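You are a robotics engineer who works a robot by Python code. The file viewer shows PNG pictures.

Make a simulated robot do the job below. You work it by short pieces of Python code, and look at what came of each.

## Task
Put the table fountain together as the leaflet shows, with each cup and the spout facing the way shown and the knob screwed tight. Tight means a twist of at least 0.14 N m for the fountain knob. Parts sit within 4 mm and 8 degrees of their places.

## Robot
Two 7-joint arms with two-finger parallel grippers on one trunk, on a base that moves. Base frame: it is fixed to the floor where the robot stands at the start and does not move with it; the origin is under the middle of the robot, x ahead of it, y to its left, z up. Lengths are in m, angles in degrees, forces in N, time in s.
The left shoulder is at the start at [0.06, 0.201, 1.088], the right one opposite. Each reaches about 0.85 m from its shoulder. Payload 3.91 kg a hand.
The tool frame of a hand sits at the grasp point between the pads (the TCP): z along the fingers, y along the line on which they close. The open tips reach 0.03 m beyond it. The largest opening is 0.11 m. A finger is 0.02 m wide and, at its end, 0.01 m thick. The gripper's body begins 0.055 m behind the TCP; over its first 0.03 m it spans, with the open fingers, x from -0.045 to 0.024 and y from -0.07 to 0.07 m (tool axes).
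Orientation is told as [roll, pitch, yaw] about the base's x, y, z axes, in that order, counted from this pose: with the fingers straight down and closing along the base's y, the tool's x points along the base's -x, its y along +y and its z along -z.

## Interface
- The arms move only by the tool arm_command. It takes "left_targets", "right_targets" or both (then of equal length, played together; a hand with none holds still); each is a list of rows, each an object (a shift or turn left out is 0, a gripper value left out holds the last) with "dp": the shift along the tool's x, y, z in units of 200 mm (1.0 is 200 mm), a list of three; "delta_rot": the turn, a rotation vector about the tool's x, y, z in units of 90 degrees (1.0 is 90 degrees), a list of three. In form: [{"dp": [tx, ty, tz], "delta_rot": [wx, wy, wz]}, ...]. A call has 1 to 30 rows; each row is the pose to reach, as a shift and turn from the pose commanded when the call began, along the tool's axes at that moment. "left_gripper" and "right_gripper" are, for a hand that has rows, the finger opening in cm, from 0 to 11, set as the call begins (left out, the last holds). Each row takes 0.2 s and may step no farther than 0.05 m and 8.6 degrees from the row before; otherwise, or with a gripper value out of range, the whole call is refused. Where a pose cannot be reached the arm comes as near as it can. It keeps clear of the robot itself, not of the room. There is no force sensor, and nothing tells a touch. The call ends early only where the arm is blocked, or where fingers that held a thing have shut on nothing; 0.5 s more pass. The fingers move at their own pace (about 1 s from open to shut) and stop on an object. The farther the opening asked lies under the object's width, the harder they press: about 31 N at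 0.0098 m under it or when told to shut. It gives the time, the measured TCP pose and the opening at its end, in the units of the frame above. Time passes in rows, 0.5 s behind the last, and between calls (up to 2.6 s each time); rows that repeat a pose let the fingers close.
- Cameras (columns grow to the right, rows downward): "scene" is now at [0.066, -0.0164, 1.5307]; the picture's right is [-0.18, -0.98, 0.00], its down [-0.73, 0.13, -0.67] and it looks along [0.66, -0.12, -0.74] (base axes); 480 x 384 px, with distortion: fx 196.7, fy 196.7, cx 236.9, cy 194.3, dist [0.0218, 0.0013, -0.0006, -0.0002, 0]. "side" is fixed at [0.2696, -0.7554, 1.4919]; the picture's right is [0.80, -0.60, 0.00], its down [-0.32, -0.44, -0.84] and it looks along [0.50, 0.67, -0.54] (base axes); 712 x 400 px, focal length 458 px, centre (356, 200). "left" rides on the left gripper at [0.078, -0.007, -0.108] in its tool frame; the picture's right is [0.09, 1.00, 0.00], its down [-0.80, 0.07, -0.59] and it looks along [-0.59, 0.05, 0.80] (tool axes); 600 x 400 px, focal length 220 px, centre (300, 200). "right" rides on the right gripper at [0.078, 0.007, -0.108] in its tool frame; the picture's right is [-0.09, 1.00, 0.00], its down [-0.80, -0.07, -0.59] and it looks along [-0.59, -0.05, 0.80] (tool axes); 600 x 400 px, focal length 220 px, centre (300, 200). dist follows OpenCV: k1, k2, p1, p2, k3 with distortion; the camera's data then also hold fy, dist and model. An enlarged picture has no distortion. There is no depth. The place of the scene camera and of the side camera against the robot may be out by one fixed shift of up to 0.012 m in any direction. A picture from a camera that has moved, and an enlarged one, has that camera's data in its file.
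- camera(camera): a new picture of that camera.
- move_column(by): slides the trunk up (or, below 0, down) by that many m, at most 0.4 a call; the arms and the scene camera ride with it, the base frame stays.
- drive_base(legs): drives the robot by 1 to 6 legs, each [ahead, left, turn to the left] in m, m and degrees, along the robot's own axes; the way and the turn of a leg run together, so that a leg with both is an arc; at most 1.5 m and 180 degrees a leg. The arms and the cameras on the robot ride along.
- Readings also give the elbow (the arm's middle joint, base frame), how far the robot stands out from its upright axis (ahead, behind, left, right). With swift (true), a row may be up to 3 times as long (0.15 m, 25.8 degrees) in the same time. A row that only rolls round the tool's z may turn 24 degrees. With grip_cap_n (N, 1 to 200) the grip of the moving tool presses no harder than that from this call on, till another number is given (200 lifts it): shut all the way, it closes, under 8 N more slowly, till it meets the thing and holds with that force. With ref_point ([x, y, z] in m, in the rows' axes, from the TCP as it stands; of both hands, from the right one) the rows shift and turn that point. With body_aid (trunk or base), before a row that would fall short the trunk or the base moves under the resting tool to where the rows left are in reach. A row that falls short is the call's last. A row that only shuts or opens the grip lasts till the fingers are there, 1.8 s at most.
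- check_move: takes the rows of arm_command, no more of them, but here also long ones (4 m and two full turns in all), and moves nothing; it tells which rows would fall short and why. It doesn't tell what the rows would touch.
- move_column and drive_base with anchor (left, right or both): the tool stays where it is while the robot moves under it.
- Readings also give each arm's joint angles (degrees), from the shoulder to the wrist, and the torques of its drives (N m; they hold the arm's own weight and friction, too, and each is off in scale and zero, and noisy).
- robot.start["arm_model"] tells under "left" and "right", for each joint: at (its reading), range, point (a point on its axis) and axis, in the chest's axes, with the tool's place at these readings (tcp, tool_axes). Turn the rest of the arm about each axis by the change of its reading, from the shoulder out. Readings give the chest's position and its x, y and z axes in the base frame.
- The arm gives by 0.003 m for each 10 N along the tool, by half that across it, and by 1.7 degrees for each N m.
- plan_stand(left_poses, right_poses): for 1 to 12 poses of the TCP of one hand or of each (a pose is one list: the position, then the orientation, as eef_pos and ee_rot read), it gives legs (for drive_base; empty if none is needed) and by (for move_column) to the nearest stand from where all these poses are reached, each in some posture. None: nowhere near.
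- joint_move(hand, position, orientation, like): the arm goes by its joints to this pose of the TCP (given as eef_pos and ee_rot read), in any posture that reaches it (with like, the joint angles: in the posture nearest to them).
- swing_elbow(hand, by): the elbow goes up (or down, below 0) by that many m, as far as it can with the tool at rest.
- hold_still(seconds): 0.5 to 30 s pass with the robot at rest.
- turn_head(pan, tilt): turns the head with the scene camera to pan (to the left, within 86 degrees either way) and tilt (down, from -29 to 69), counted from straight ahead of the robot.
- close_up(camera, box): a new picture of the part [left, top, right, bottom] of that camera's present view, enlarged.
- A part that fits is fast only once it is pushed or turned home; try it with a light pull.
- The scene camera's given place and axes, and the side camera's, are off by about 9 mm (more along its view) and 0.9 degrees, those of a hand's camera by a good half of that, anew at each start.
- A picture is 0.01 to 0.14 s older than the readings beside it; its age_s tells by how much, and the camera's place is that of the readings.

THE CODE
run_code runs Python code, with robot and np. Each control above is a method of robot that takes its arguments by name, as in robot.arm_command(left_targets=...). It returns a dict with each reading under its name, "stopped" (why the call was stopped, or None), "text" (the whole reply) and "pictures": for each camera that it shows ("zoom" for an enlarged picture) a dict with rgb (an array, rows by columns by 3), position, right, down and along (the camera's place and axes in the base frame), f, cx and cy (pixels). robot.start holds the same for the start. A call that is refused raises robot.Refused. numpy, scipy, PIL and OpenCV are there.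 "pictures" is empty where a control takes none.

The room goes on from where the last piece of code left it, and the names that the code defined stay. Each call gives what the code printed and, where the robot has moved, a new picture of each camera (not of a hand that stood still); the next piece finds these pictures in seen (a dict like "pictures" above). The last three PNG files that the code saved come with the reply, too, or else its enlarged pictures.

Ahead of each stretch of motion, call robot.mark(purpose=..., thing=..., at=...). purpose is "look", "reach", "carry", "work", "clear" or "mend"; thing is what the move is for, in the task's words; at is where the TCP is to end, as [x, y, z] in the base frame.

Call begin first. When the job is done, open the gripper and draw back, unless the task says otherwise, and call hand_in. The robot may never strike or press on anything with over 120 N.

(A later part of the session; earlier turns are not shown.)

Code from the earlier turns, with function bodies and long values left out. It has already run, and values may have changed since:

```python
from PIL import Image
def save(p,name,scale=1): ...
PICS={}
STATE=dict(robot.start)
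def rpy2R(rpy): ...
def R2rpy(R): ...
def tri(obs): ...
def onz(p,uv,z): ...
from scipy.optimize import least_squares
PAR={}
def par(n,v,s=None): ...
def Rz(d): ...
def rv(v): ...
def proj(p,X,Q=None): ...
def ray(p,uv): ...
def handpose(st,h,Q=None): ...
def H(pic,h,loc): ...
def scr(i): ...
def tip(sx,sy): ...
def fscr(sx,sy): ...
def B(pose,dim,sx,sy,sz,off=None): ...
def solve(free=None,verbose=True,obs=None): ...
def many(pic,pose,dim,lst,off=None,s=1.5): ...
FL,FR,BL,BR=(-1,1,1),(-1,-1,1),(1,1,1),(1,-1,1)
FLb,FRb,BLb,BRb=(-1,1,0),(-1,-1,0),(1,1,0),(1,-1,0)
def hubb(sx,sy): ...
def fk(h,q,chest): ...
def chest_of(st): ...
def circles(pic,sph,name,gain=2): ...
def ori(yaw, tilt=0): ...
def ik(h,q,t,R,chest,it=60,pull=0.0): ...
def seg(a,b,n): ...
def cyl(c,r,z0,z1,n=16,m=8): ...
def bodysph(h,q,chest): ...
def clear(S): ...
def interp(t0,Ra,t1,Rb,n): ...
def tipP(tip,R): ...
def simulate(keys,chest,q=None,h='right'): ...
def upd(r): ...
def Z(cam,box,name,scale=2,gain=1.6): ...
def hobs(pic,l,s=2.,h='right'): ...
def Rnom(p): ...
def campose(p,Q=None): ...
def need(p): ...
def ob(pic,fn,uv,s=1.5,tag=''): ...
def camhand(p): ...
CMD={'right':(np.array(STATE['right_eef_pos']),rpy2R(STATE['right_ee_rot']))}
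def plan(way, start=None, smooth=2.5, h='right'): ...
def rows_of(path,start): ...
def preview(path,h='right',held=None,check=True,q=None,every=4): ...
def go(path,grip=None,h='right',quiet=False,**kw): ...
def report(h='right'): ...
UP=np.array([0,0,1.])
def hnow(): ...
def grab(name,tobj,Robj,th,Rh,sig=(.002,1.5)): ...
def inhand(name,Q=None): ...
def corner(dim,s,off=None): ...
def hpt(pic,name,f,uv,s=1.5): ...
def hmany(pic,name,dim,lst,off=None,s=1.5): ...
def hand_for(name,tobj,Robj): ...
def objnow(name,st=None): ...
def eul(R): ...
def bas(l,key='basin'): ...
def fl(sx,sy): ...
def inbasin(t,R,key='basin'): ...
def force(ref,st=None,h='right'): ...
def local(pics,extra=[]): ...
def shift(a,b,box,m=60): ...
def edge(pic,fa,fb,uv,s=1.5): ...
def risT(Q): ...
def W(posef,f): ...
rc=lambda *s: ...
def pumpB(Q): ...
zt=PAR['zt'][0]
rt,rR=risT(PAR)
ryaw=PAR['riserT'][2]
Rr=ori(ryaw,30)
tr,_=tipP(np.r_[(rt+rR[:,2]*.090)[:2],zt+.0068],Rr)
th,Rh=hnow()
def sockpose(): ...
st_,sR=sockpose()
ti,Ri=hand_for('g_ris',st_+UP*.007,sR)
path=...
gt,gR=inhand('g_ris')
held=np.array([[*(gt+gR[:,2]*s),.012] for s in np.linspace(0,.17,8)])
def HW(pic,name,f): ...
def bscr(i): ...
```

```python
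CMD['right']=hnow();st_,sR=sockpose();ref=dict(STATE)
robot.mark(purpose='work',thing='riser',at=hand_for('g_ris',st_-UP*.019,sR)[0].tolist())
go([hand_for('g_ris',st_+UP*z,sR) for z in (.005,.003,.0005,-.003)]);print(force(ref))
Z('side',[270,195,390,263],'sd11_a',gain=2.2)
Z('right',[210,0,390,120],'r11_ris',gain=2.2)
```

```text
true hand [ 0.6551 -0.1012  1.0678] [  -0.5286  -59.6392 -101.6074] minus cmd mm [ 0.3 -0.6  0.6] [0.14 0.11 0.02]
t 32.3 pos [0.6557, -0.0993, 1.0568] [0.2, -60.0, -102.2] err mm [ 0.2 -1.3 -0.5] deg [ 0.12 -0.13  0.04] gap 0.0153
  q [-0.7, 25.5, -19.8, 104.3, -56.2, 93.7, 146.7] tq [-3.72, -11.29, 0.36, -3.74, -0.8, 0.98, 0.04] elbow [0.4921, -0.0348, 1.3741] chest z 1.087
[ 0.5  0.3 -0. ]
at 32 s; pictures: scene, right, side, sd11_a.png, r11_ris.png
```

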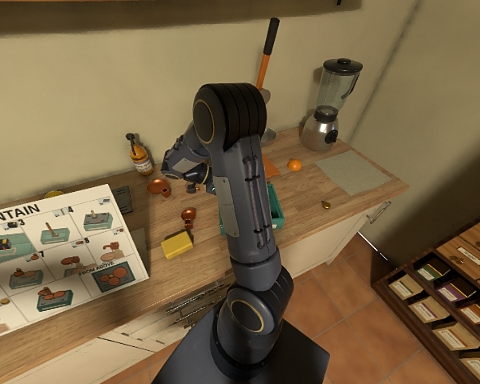

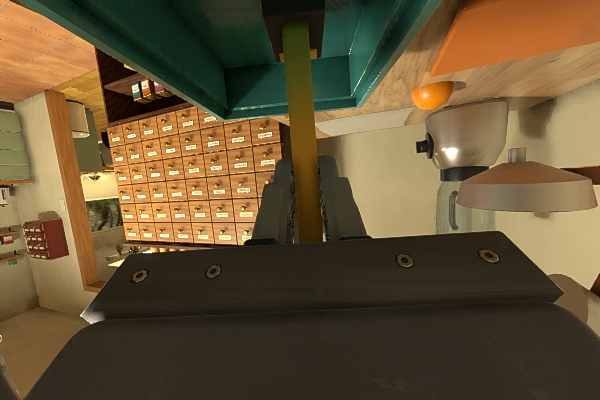

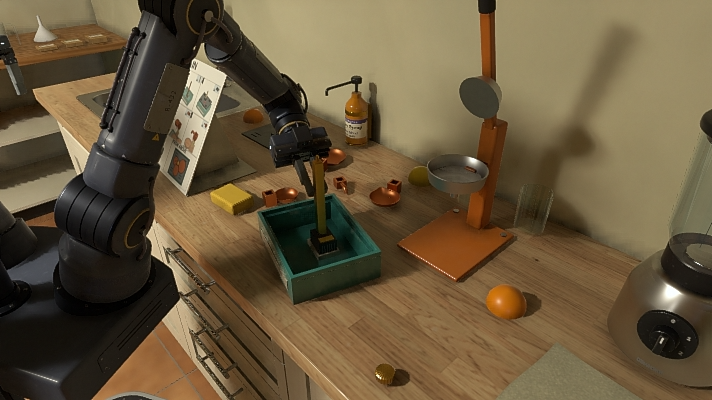

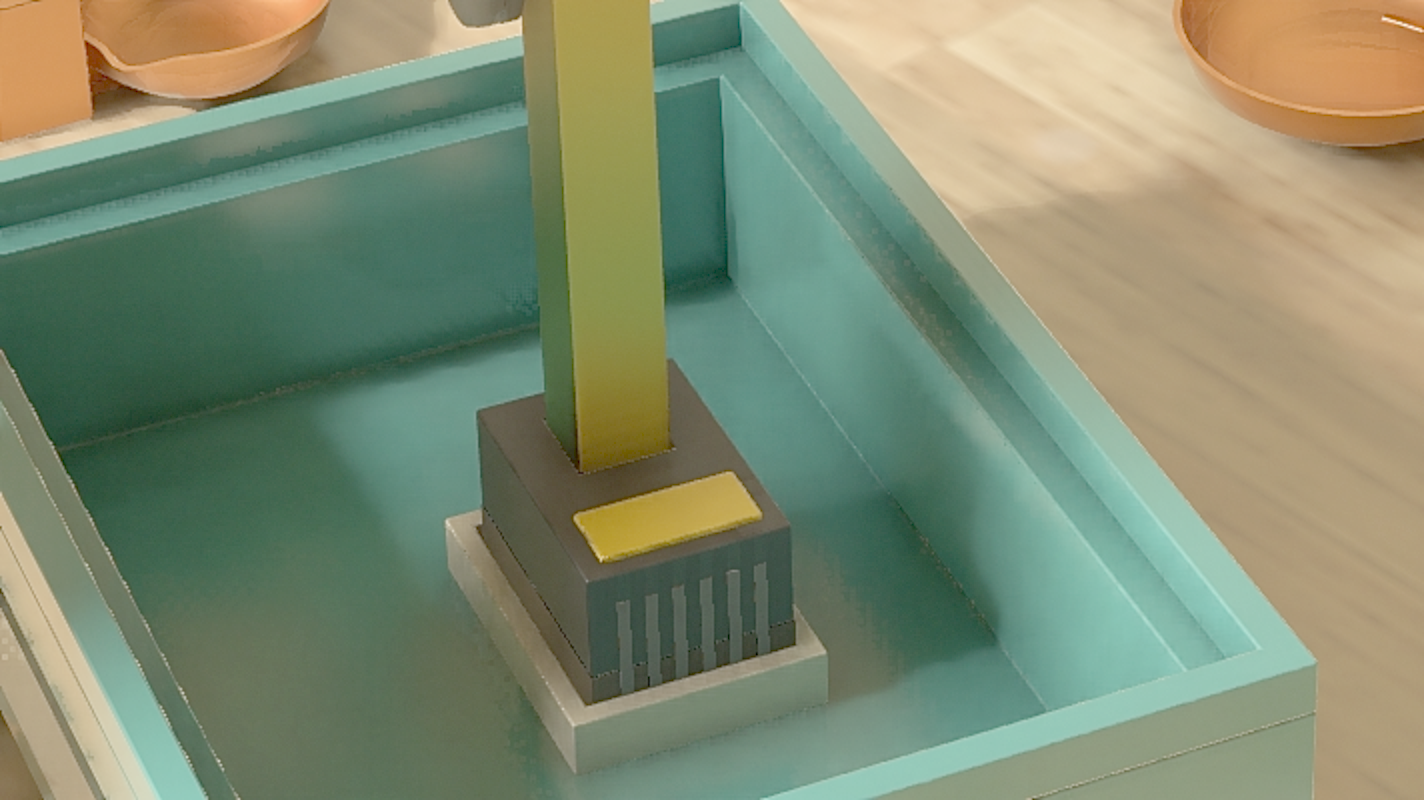

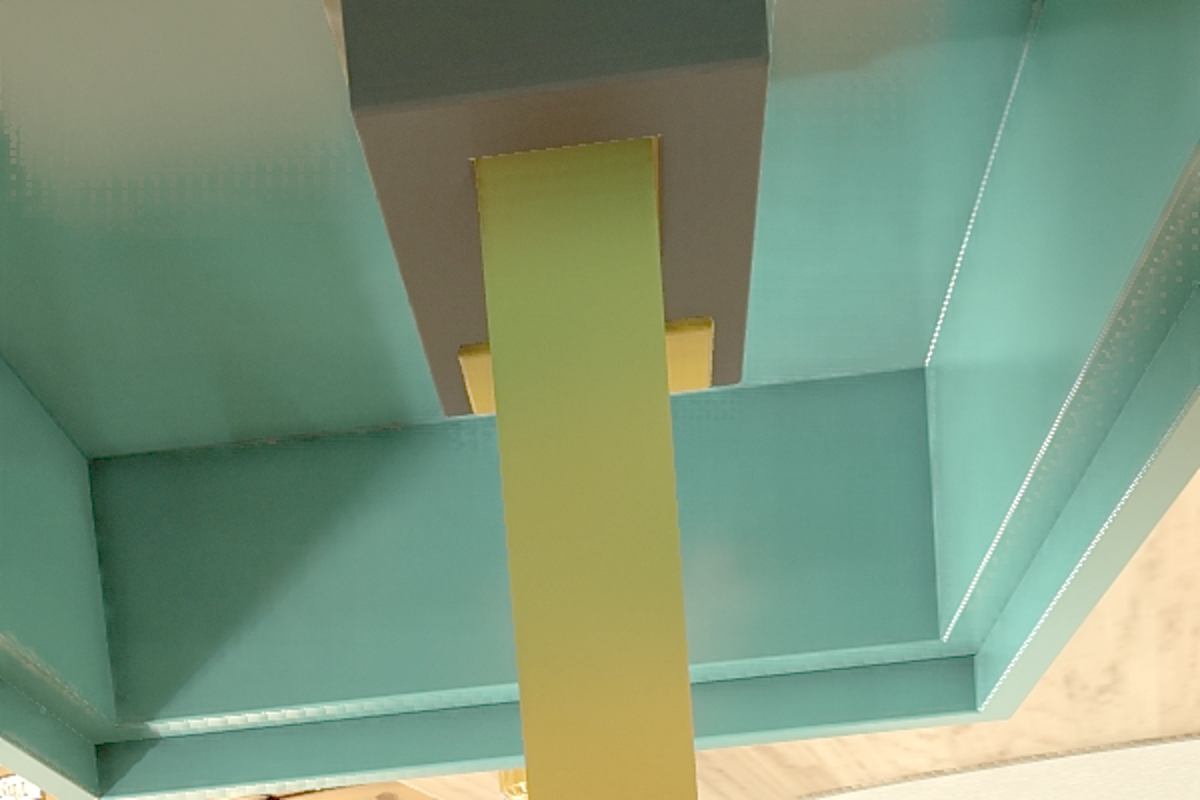

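```python
o,d=ray('sd_pump',(541,410));A=B('pump','pump_d',*BRb)(PAR);ep=UP-d*d[2];print('seam height',((o-A)@ep)/(ep@ep))
go([hand_for('g_ris',st_+UP*z,sR) for z in (-.008,-.013,-.017,-.0195,-.021)]);print(force(ref))
Z('side',[230,105,410,245],'sd12_b',gain=2.2)
Z('right',[210,0,390,120],'r12_ris',gain=2.2)
print(shift('sd10_b','sd12_b',(668,250,740,330),m=150))
```

```text
seam height 0.014616318366176693
t 33.5 pos [0.6542, -0.0977, 1.0415] [0.2, -60.6, -102.3] err mm [-1.3  0.3  2.2] deg [-0.47 -0.   -0.06] gap 0.0153
  q [0.1, 27.9, -20.0, 104.5, -56.1, 91.9, 148.2] tq [-2.05, -8.93, 0.1, -3.13, -0.02, -0.23, 0.06] elbow [0.4988, -0.028, 1.368] chest z 1.0873
[0.6 1.8 8.8]
[-5.62 65.97  0.88]
at 34 s; pictures: scene, right, side, sd12_b.png, r12_ris.png
```

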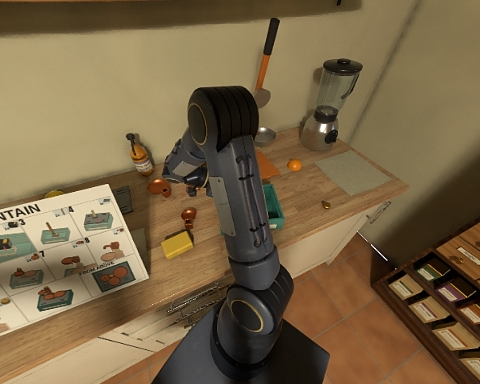

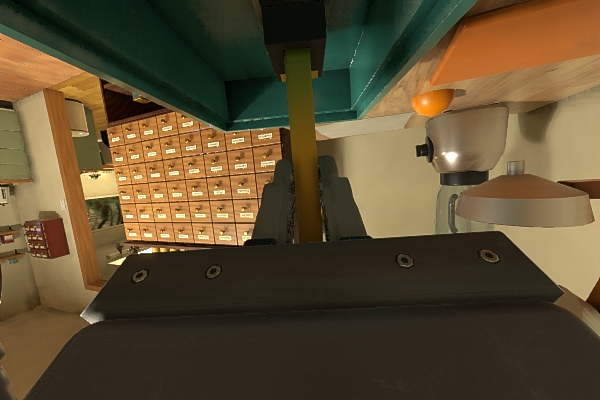

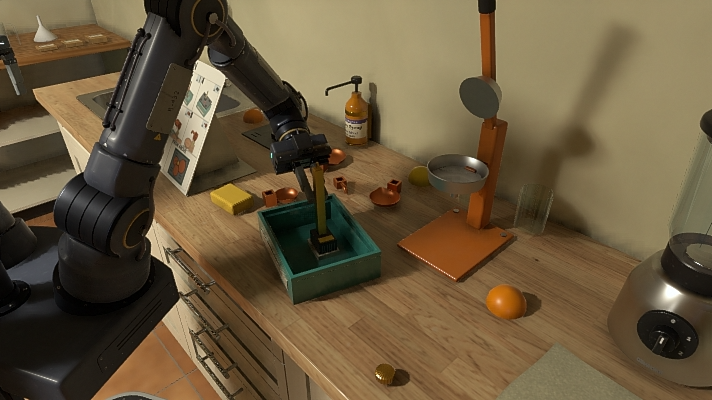

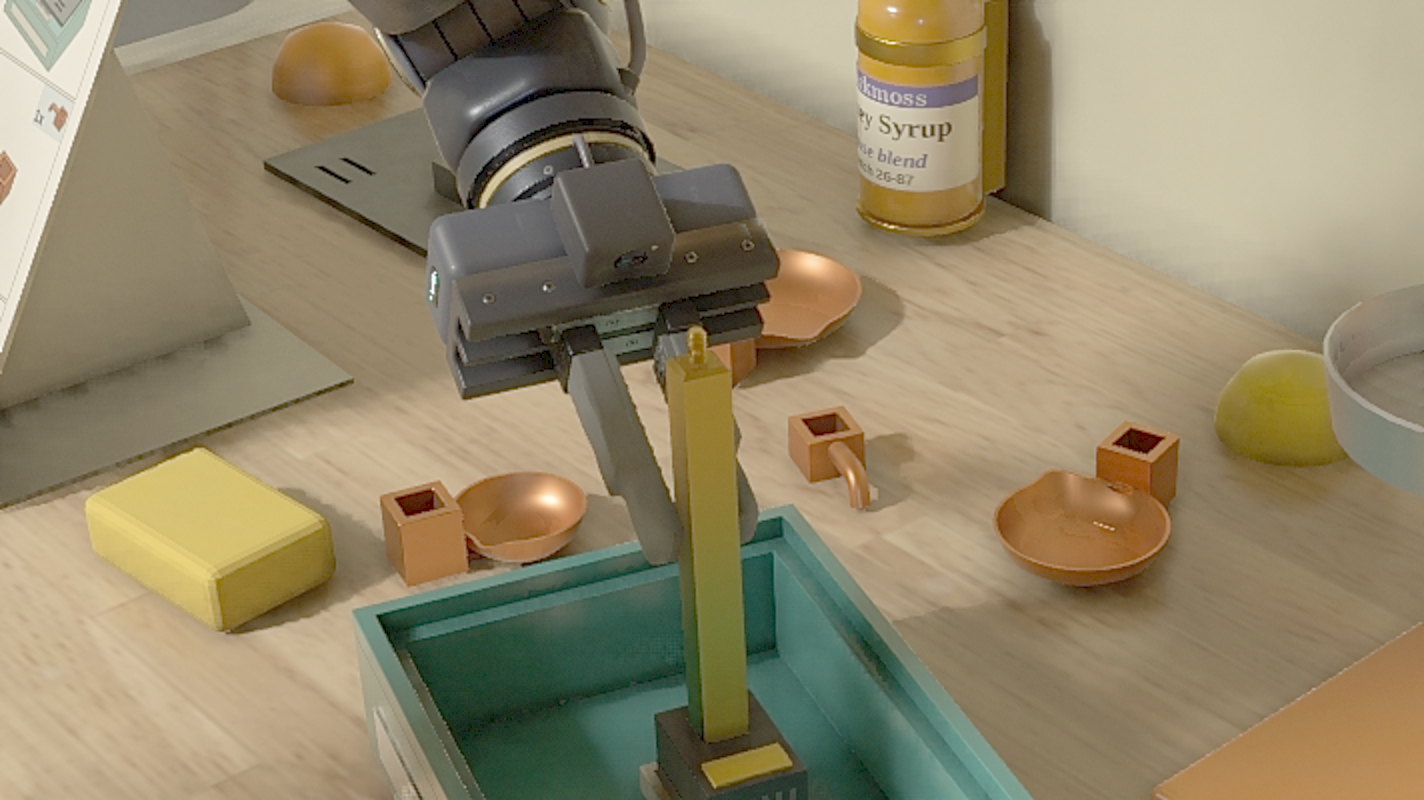

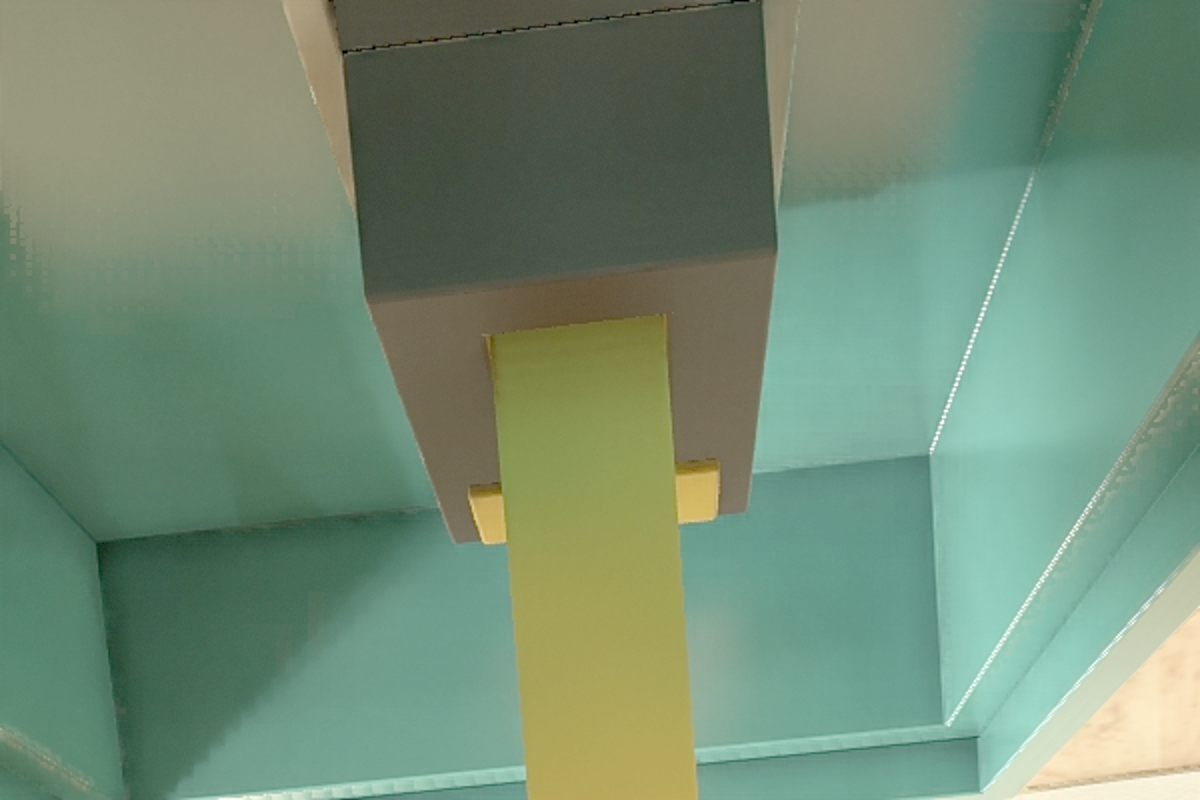

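```python
for c,uv in [(BL,(367,303)),(BR,(776,250)),(FL,(455,544)),(FR,(749,511))]: ob('r12_ris',W(pumpB,corner('pump_d',c)),uv,2)
for c,uv in [(BL,(484,336)),(BR,(666,314))]: ob('r12_ris',W(pumpB,corner('sock_d',c,'sock_o')),uv,2)
hobs('sd12_b',[(bscr(-2),(489,299)),(bscr(-1),(548,287)),(bscr(1),(692,257)),(bscr(2),(748,245))],1.5)
hpt('sd12_b','g_ris',lambda Q:(0,0,Q['stud'][0]),(697,328))
local(['r12_ris','sd12_b']);print('riser',*inbasin(*objnow('g_ris')))
Z('side',[230,150,410,260],'sd12_c',gain=2.2)
go([hand_for('g_ris',st_+UP*z,sR) for z in (-.0228,-.0242)]);print(force(ref))
Z('side',[230,150,410,260],'sd13_c',gain=2.2)
go([hand_for('g_ris',st_+UP*z,sR) for z in (-.021,-.018,-.0165)]);print(force(ref))
Z('side',[230,150,410,260],'sd14_c',gain=2.2)
u,v=proj('sd12_c',st_+UP*.143).astype(int);u2,v2=proj('sd12_c',st_+sR@[0,-.028,0]).astype(int)
for n in['sd13_c','sd14_c']: print('riser top',shift('sd12_c',n,(u-35,v-45,u+35,v+45),m=30),'pump',shift('sd12_c',n,(u2-70,v2-30,u2+70,v2+40),m=30))
```

```text
rms 0.9037710344824891
  bad sd12_b [697. 328.] [-1.7111  3.8031]
riser [0.0167 0.0138 0.0243] [-0.4686 -0.3028 -0.2212]
t 34.1 pos [0.6554, -0.0968, 1.041] [0.5, -61.1, -102.4] err mm [-0.1  1.2  4.9] deg [-0.99 -0.04  0.1 ] gap 0.0154
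  q [0.1, 28.4, -20.1, 104.4, -56.2, 92.1, 148.5] tq [-1.82, -6.3, 0.36, -1.56, 1.25, -1.99, 0.07] elbow [0.5048, -0.0232, 1.3665] chest z 1.0871
[ 1.3  1.5 20.6]
t 35.0 pos [0.6538, -0.0977, 1.0437] [0.1, -60.4, -102.1] err mm [-1.7  0.3 -0.1] deg [-0.26  0.    0.06] gap 0.0153
  q [-0.2, 27.5, -20.1, 104.7, -56.0, 92.0, 148.0] tq [-3.65, -11.76, 0.07, -3.63, -0.9, 0.98, 0.03] elbow [0.4996, -0.027, 1.3688] chest z 1.0868
[ 0.2  1.1 -0. ]
riser top [-1.47  0.18  0.95] pump [0.02 0.   1.  ]
riser top [ 1.76 -2.74  0.96] pump [ 0.18 -0.06  1.  ]
at 35 s; pictures: scene, side, sd12_c.png, sd13_c.png, sd14_c.png
```

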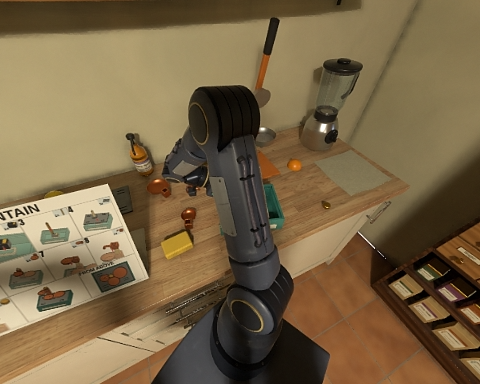

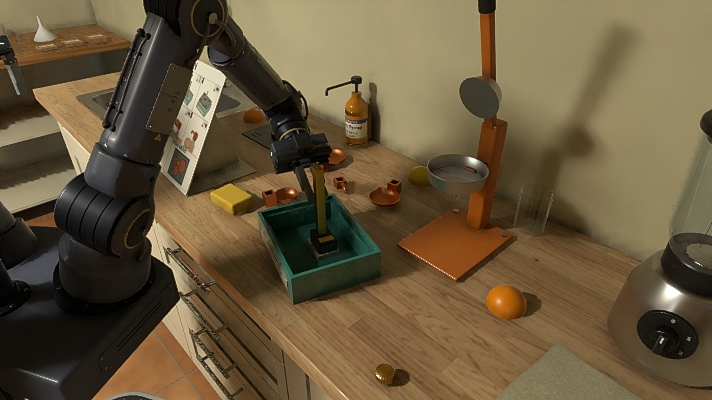

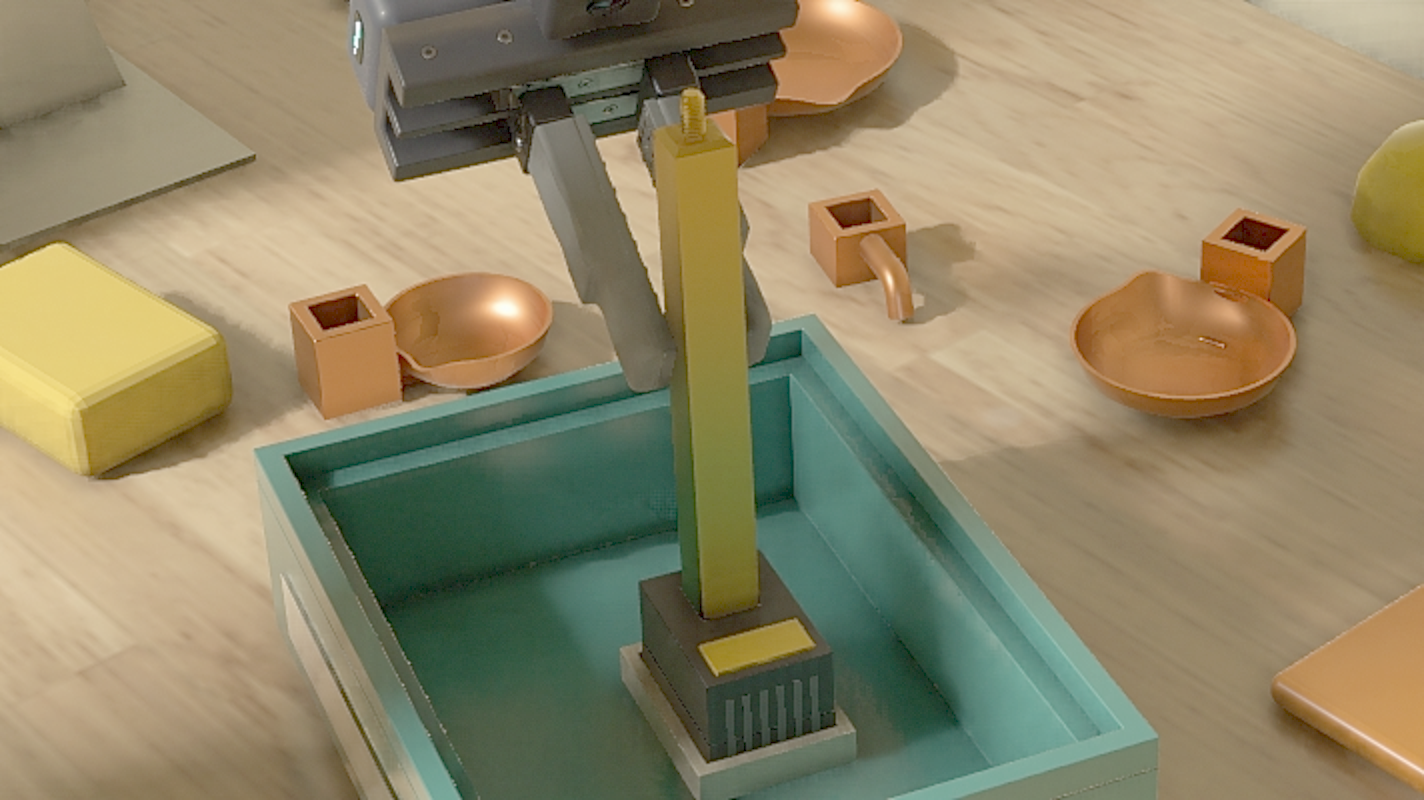

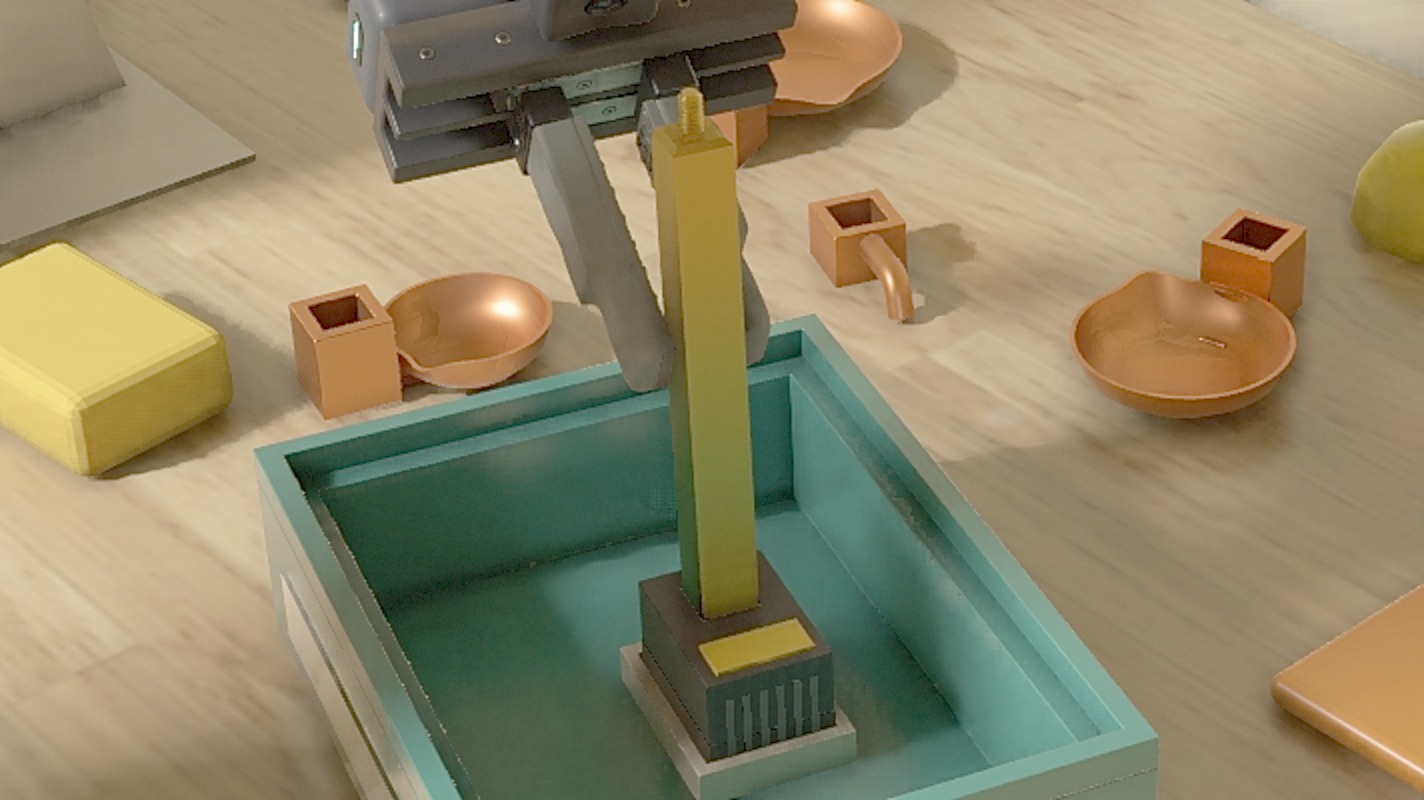

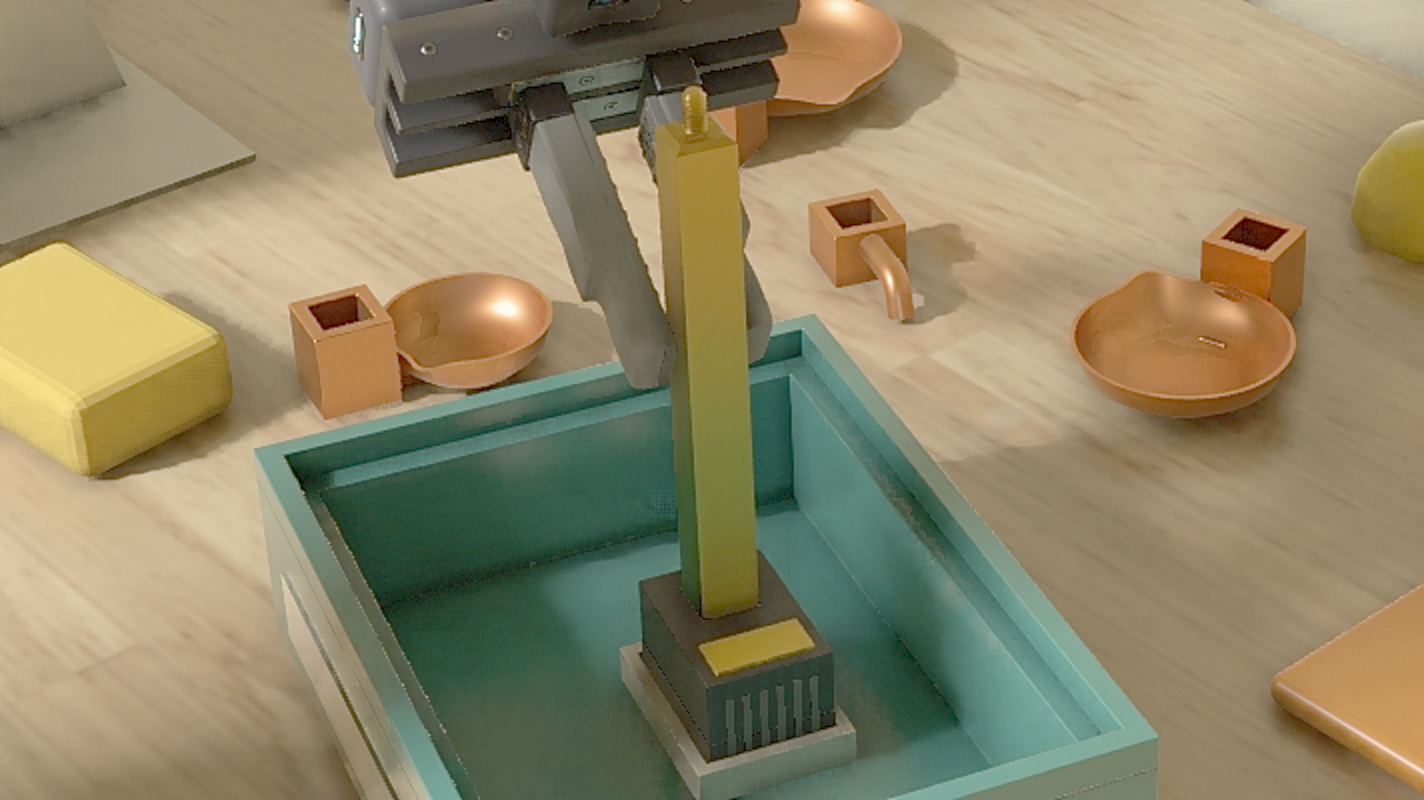

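```python
t,R=objnow('g_pump',PICS['r4_pump']['state'])
o,d=ray('r4_pump',(575,586));o=(o-t)@R;d=d@R
print('line on far wall',o+d*(0.01+.0085-o[0])/d[0])
def crop(n,box,g=3.5,s=3):
    a=PICS[n]['rgb'][box[1]:box[3],box[0]:box[2]]/255.;a=np.clip(a/np.percentile(a,85),0,1)**(1/1.6)
    return Image.fromarray((a*255).astype(np.uint8)).resize((600,600),Image.BICUBIC)
im=Image.new('RGB',(1800,600))
im.paste(crop('r1_pump',(450,370,700,620)),(0,0));im.paste(crop('r4_pump',(470,520,670,720)),(600,0));im.paste(crop('r3_pump',(460,450,700,690)),(1200,0));im.save('a.png')
Z('scene',[70,205,125,249],'leaf4',scale=2.5,gain=1.3)
Z('left',[20,130,110,200],'leafF',gain=1.3)
```

```text
line on far wall [0.0185 0.0001 0.0154]
at 35 s; pictures: a.png, leaf4.png, leafF.png
```

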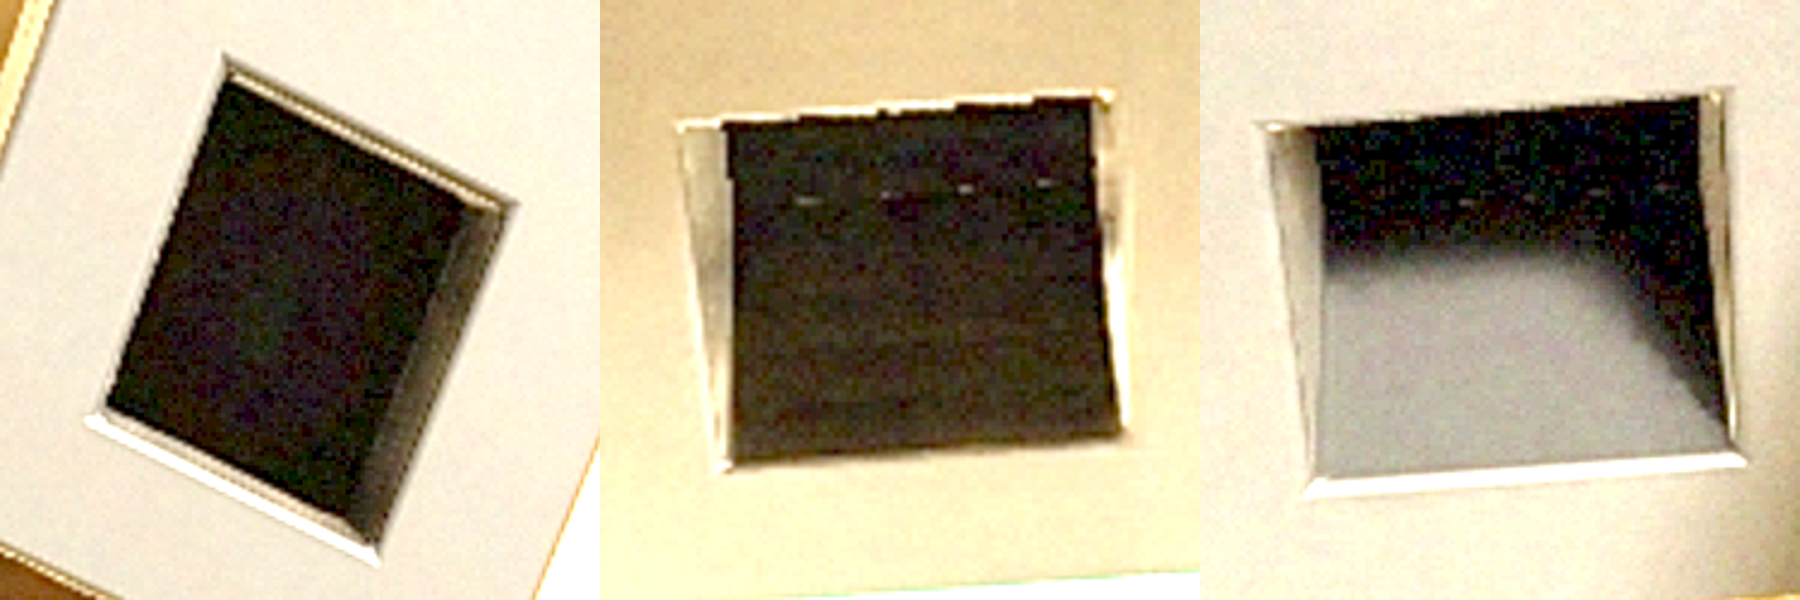

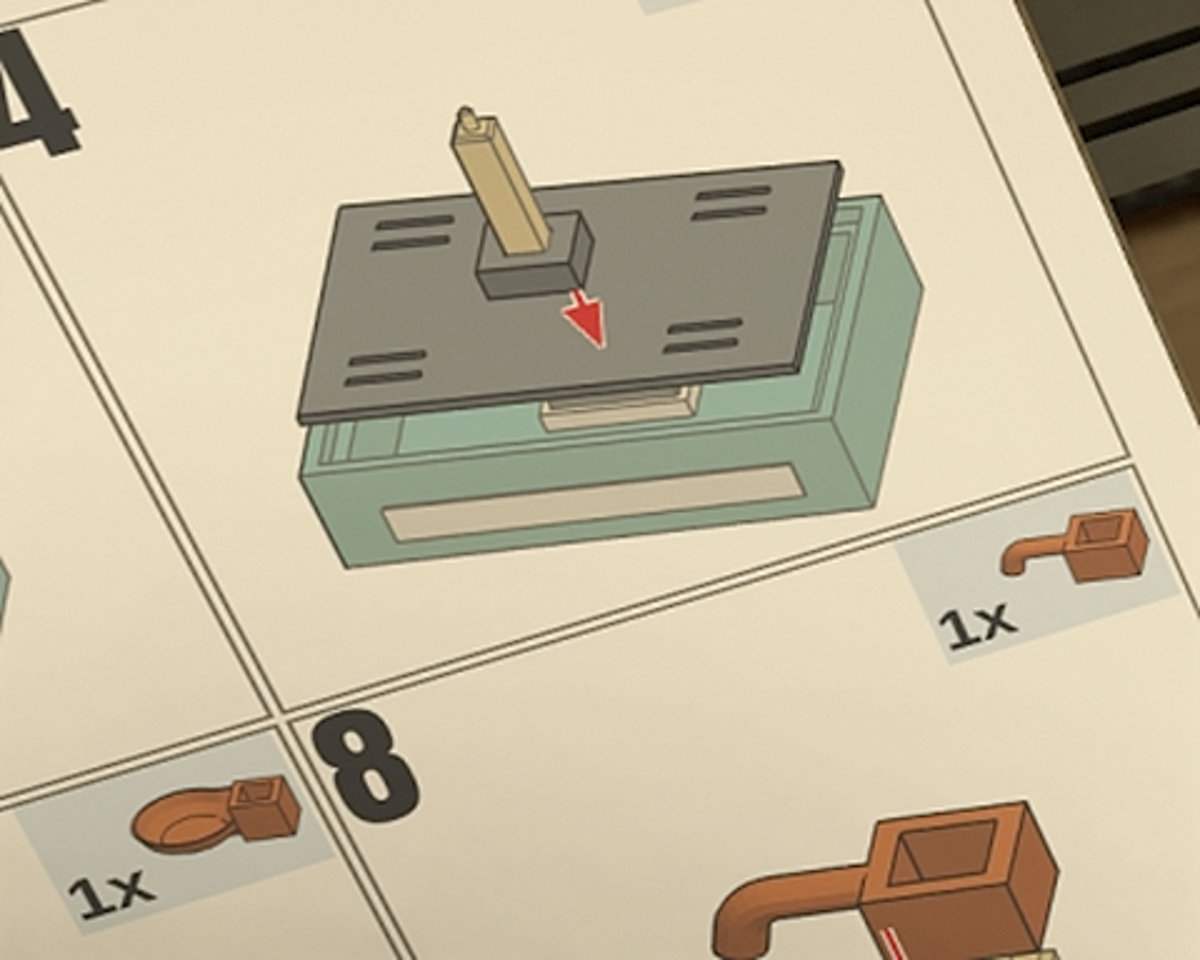

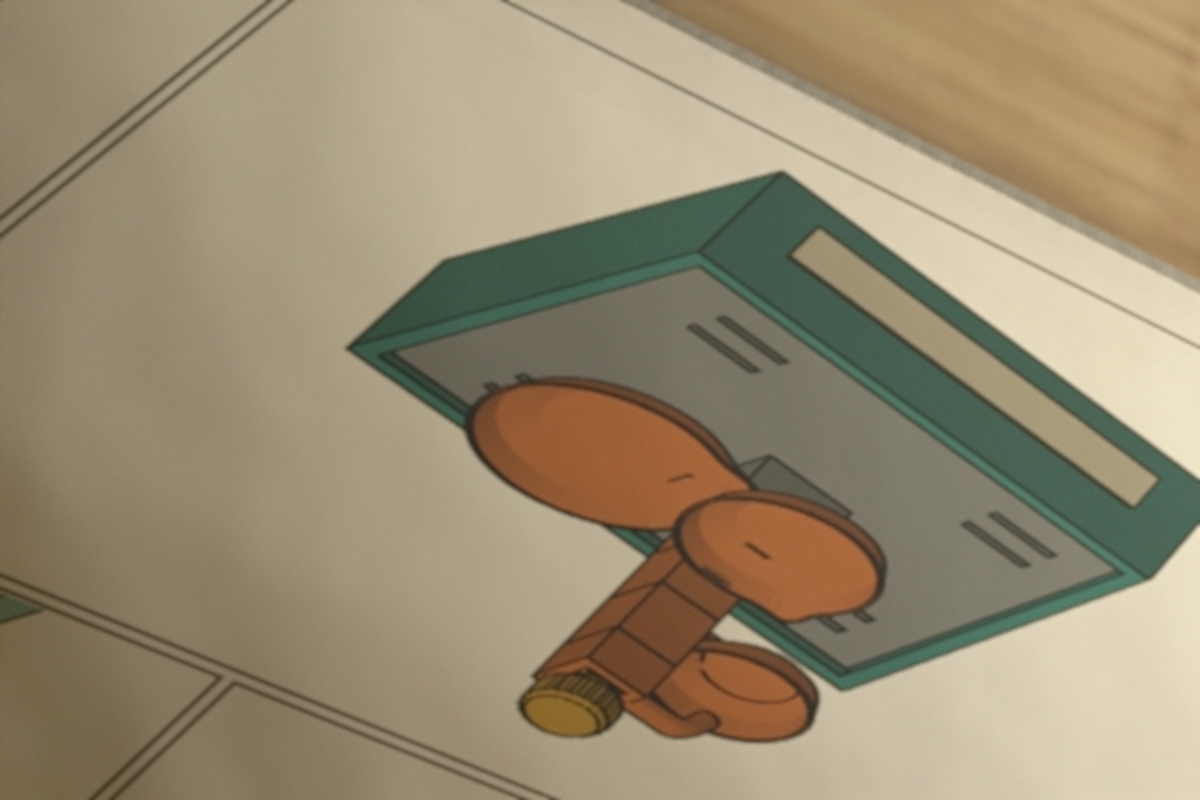

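```python
def dlt(X,uv):
    X=np.array(X)*10;uv=np.array(uv)/1000.;A=[]
    for x,(u,v) in zip(X,uv):
        x=np.r_[x,1];A+= [np.r_[x,0*x,-u*x],np.r_[0*x,x,-v*x]]
    P=np.linalg.svd(np.array(A))[2][-1].reshape(3,4)
    return lambda x:(lambda y:y[:2]/y[2]*1000)(P@np.r_[np.array(x)*10,1])
def hgt(f,xy,uv): s=least_squares(lambda z:f([*xy,z[0]])-uv,[.15]);return s.x.round(4),s.fun.round(1)
bd=PAR['basin_d'];C=lambda c:np.array(c)*bd
# finished picture as seen by the left camera at the start
pts=[(FL,(354,439)),(FR,(794,533)),(BL,(463,248)),(BR,(916,346)),(FLb,(363,528)),(FRb,(796,619)),(BRb,(916,441))]
f=dlt([C(c) for c,_ in pts],[u for _,u in pts]);print([ (f(C(c))-u).round(1) for c,u in pts])
xy=(.016-.0127,.014-.0127)
print('spout top',hgt(f,xy,(622,192)),'S top',hgt(f,xy,(624,225)),'M top',hgt(f,xy,(626,272)),'hub foot',hgt(f,(.016-.019,.014-.019),(640,404)))
pts=[(FL,(300,476)),(FR,(832,418)),(BR,(881,196)),(FLb,(347,568)),(FRb,(874,507)),(BRb,(923,288))]
pd=PAR['plate_d']
def fit(z,show=False):
    X=[C(c) for c,_ in pts]+[[c[0]*pd[0],c[1]*pd[1],z[0]] for c in(FL,FR,BL,BR)];U=[u for _,u in pts]+[(297,416),(797,364),(339,206),(838,161)]
    f=dlt(X,U);return f if show else np.concatenate([f(x)-u for x,u in zip(X,U)])
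s=least_squares(fit,[.09]);f=fit(s.x,True);print(s.x,np.abs(s.fun).max())
print('stud top',hgt(f,(.016,.014),(465,110)),'riser shoulder',hgt(f,(.016-.0079,.014+.0079),(451,149)),'hub top',hgt(f,(.016-.019,.014-.019),(571,261)),hgt(f,(.016-.019,.014+.019),(475,272)))
print('mine: shoulder',.0243+PAR['ris_d'][1],'stud',.0243+PAR['stud'][0])
```

```text
[array([-0.1, -0.3]), array([ 0. , -0.6]), array([-0.2,  0. ]), array([0.3, 0.9]), array([0.3, 0.3]), array([-0.2,  0.6]), array([-0.1, -0.9])]
spout top (array([0.1837]), array([-0.4,  0. ])) S top (array([0.1636]), array([-0.8,  0. ])) M top (array([0.1347]), array([-0.4,  0. ])) hub foot (array([0.0571]), array([ 0.3, -0. ]))
[0.0909] 1.535496858876627
stud top (array([0.1912]), array([ 0.4, -0.2])) riser shoulder (array([0.1758]), array([ 4.3, -2.1])) hub top (array([0.109]), array([-0.9,  0.4])) (array([0.1085]), array([ 1.6, -0.8]))
mine: shoulder 0.18214155147516992 stud 0.19450404803792218
at 35 s; pictures: none, as the robot has not moved
```

```python
go([hand_for('g_ris',st_+UP*z,sR) for z in (-.0193,)]);print(force(ref))
t,R=CMD['right']
robot.mark(purpose='clear',thing='riser',at=(t+[.008,.04,.015]).tolist())
go([CMD['right']],grip=6.0)
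zt=PAR['zt'][0];pl=PAR['plate'];hub=np.r_[pl[:2],zt]+Rz(pl[2])@np.array([-.015,-.0125,0]);print(hub,pl)
Rpl=ori(pl[2]-90,26);tp,_=tipP(hub+Rz(pl[2])@[0,-.002,.005+.0065],Rpl)
path=plan([(t+[.008,.04,.015],R,.025),(*tipP([.74,.10,1.02],ori(-90,-12)),.04,7.5),(*tipP([.805,.28,1.0],ori(-83,20)),.04,7),(tp+UP*.045,Rpl,.03)])
q=preview(path,every=2);preview([(tp,Rpl)],q=q,check=False)
```

```text
t 35.5 pos [0.655, -0.0977, 1.0412] [0.6, -60.6, -102.5] err mm [-0.5  0.3  0.2] deg [-0.51 -0.19  0.09] gap 0.0153
  q [-0.2, 27.7, -20.2, 104.8, -56.1, 91.8, 148.4] tq [-3.55, -9.81, 0.08, -2.93, -0.25, 0.53, -0.02] elbow [0.5001, -0.0257, 1.3691] chest z 1.0871
[1.7 0.7 4.1]
t 36.7 pos [0.6546, -0.0979, 1.0404] [0.4, -60.4, -102.2] err mm [-0.9  0.1 -0.6] deg [-0.29 -0.14  0.22] gap 0.0594
  q [-0.1, 27.7, -20.2, 104.8, -56.1, 91.6, 148.3] tq [-3.58, -10.66, 0.4, -3.79, -0.6, 0.74, 0.03] elbow [0.5001, -0.0257, 1.3691] chest z 1.087
[0.8331 0.3777 0.9112] [0.8464 0.3921 7.3092]
0 [ 0.656 -0.093  1.043] [  0  28 -20 104 -55  92 148] e0.000
2 [ 0.665 -0.06   1.053] [ -3  29 -18 100 -52  96 147] e0.000
4 [ 0.684 -0.014  1.054] [ -3  29 -14  94 -47  93 143] e0.000
6 [0.706 0.032 1.052] [ -2  28 -10  89 -41  87 138] e0.000
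8 [0.727 0.079 1.05 ] [  0  28  -6  84 -34  81 133] e0.000
10 [0.751 0.135 1.046] [  3  31  -2  78 -26  74 128] e0.000
12 [0.778 0.201 1.037] [  7  38   3  69 -17  70 123] e0.000
14 [0.804 0.265 1.027] [  9  46   9  58 -10  67 118] e0.000
16 [0.821 0.319 1.011] [  8  55  11  47  -8  68 117] e0.000
18 [0.833 0.357 0.997] [  6  63  12  35  -8  70 117] e0.000
19 [0.835 0.363 0.995] [  6  64  12  33  -7  71 116] e0.000
20 rows; clearances {'leaflet': (0.056, 19), 'bottle': (0.026, 14)}
every row is in reach
0 [0.835 0.363 0.95 ] [  7  67  12  36  -8  65 115] e0.000
1 rows; clearances {'leaflet': (0.056, 0), 'bottle': (0.034, 0)}
at 37 s; pictures: scene, right, side
```

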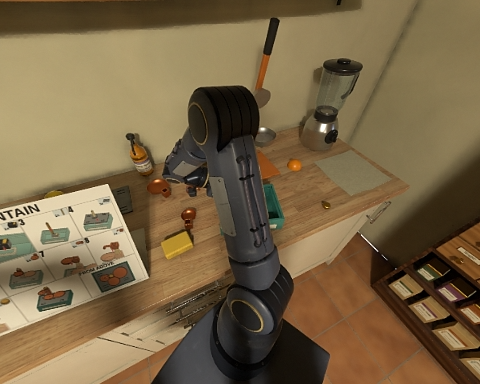

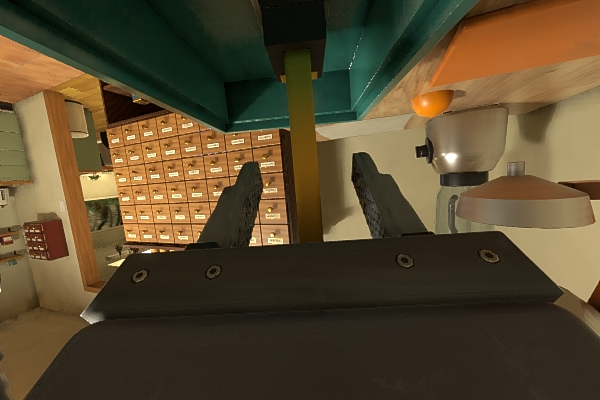

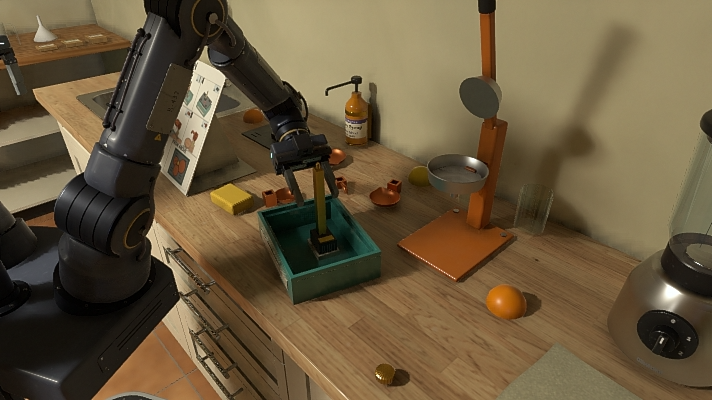

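```python
path=plan([(t+[.008,.04,.015],R,.025),(*tipP([.73,.10,1.02],ori(-90,-12)),.04,7.5),(*tipP([.785,.29,1.0],ori(-83,20)),.04,7),(tp+UP*.04,Rpl,.025)])
q=preview(path,every=4)
robot.mark(purpose='reach',thing='cover plate',at=tp.tolist())
go(path)
Z('right',[90,0,480,260],'r15_plate',gain=2)
Z('side',[215,85,365,170],'sd15_plate',gain=2)
Z('scene',[212,160,292,240],'sc15_ris',scale=2.5,gain=2.2)
```

```text
0 [ 0.656 -0.093  1.043] [  0  28 -20 104 -55  92 148] e0.000
4 [ 0.683 -0.01   1.054] [ -4  28 -14  94 -46  93 143] e0.000
8 [0.722 0.087 1.05 ] [  0  28  -6  85 -32  79 134] e0.000
12 [0.768 0.223 1.035] [  6  38   5  70 -15  68 123] e0.000
16 [0.814 0.328 1.006] [  7  55  11  48  -8  66 118] e0.000
19 [0.835 0.363 0.99 ] [  6  65  12  34  -7  70 116] e0.000
20 rows; clearances {'leaflet': (0.056, 19), 'bottle': (0.046, 13)}
every row is in reach
t 41.1 pos [0.8338, 0.3617, 0.991] [-0.1, 25.5, -82.8] err mm [-1.2 -1.   1.3] deg [-0.51  0.03 -0.07] gap 0.0594
  q [5.4, 64.1, 10.3, 34.4, -6.6, 70.0, 116.1] tq [-6.67, -21.56, 2.02, -5.36, 0.33, -0.31, 0.04] elbow [0.6041, 0.0771, 1.2151] chest z 1.0869
at 41 s; pictures: scene, right, side, r15_plate.png, sd15_plate.png, sc15_ris.png
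```

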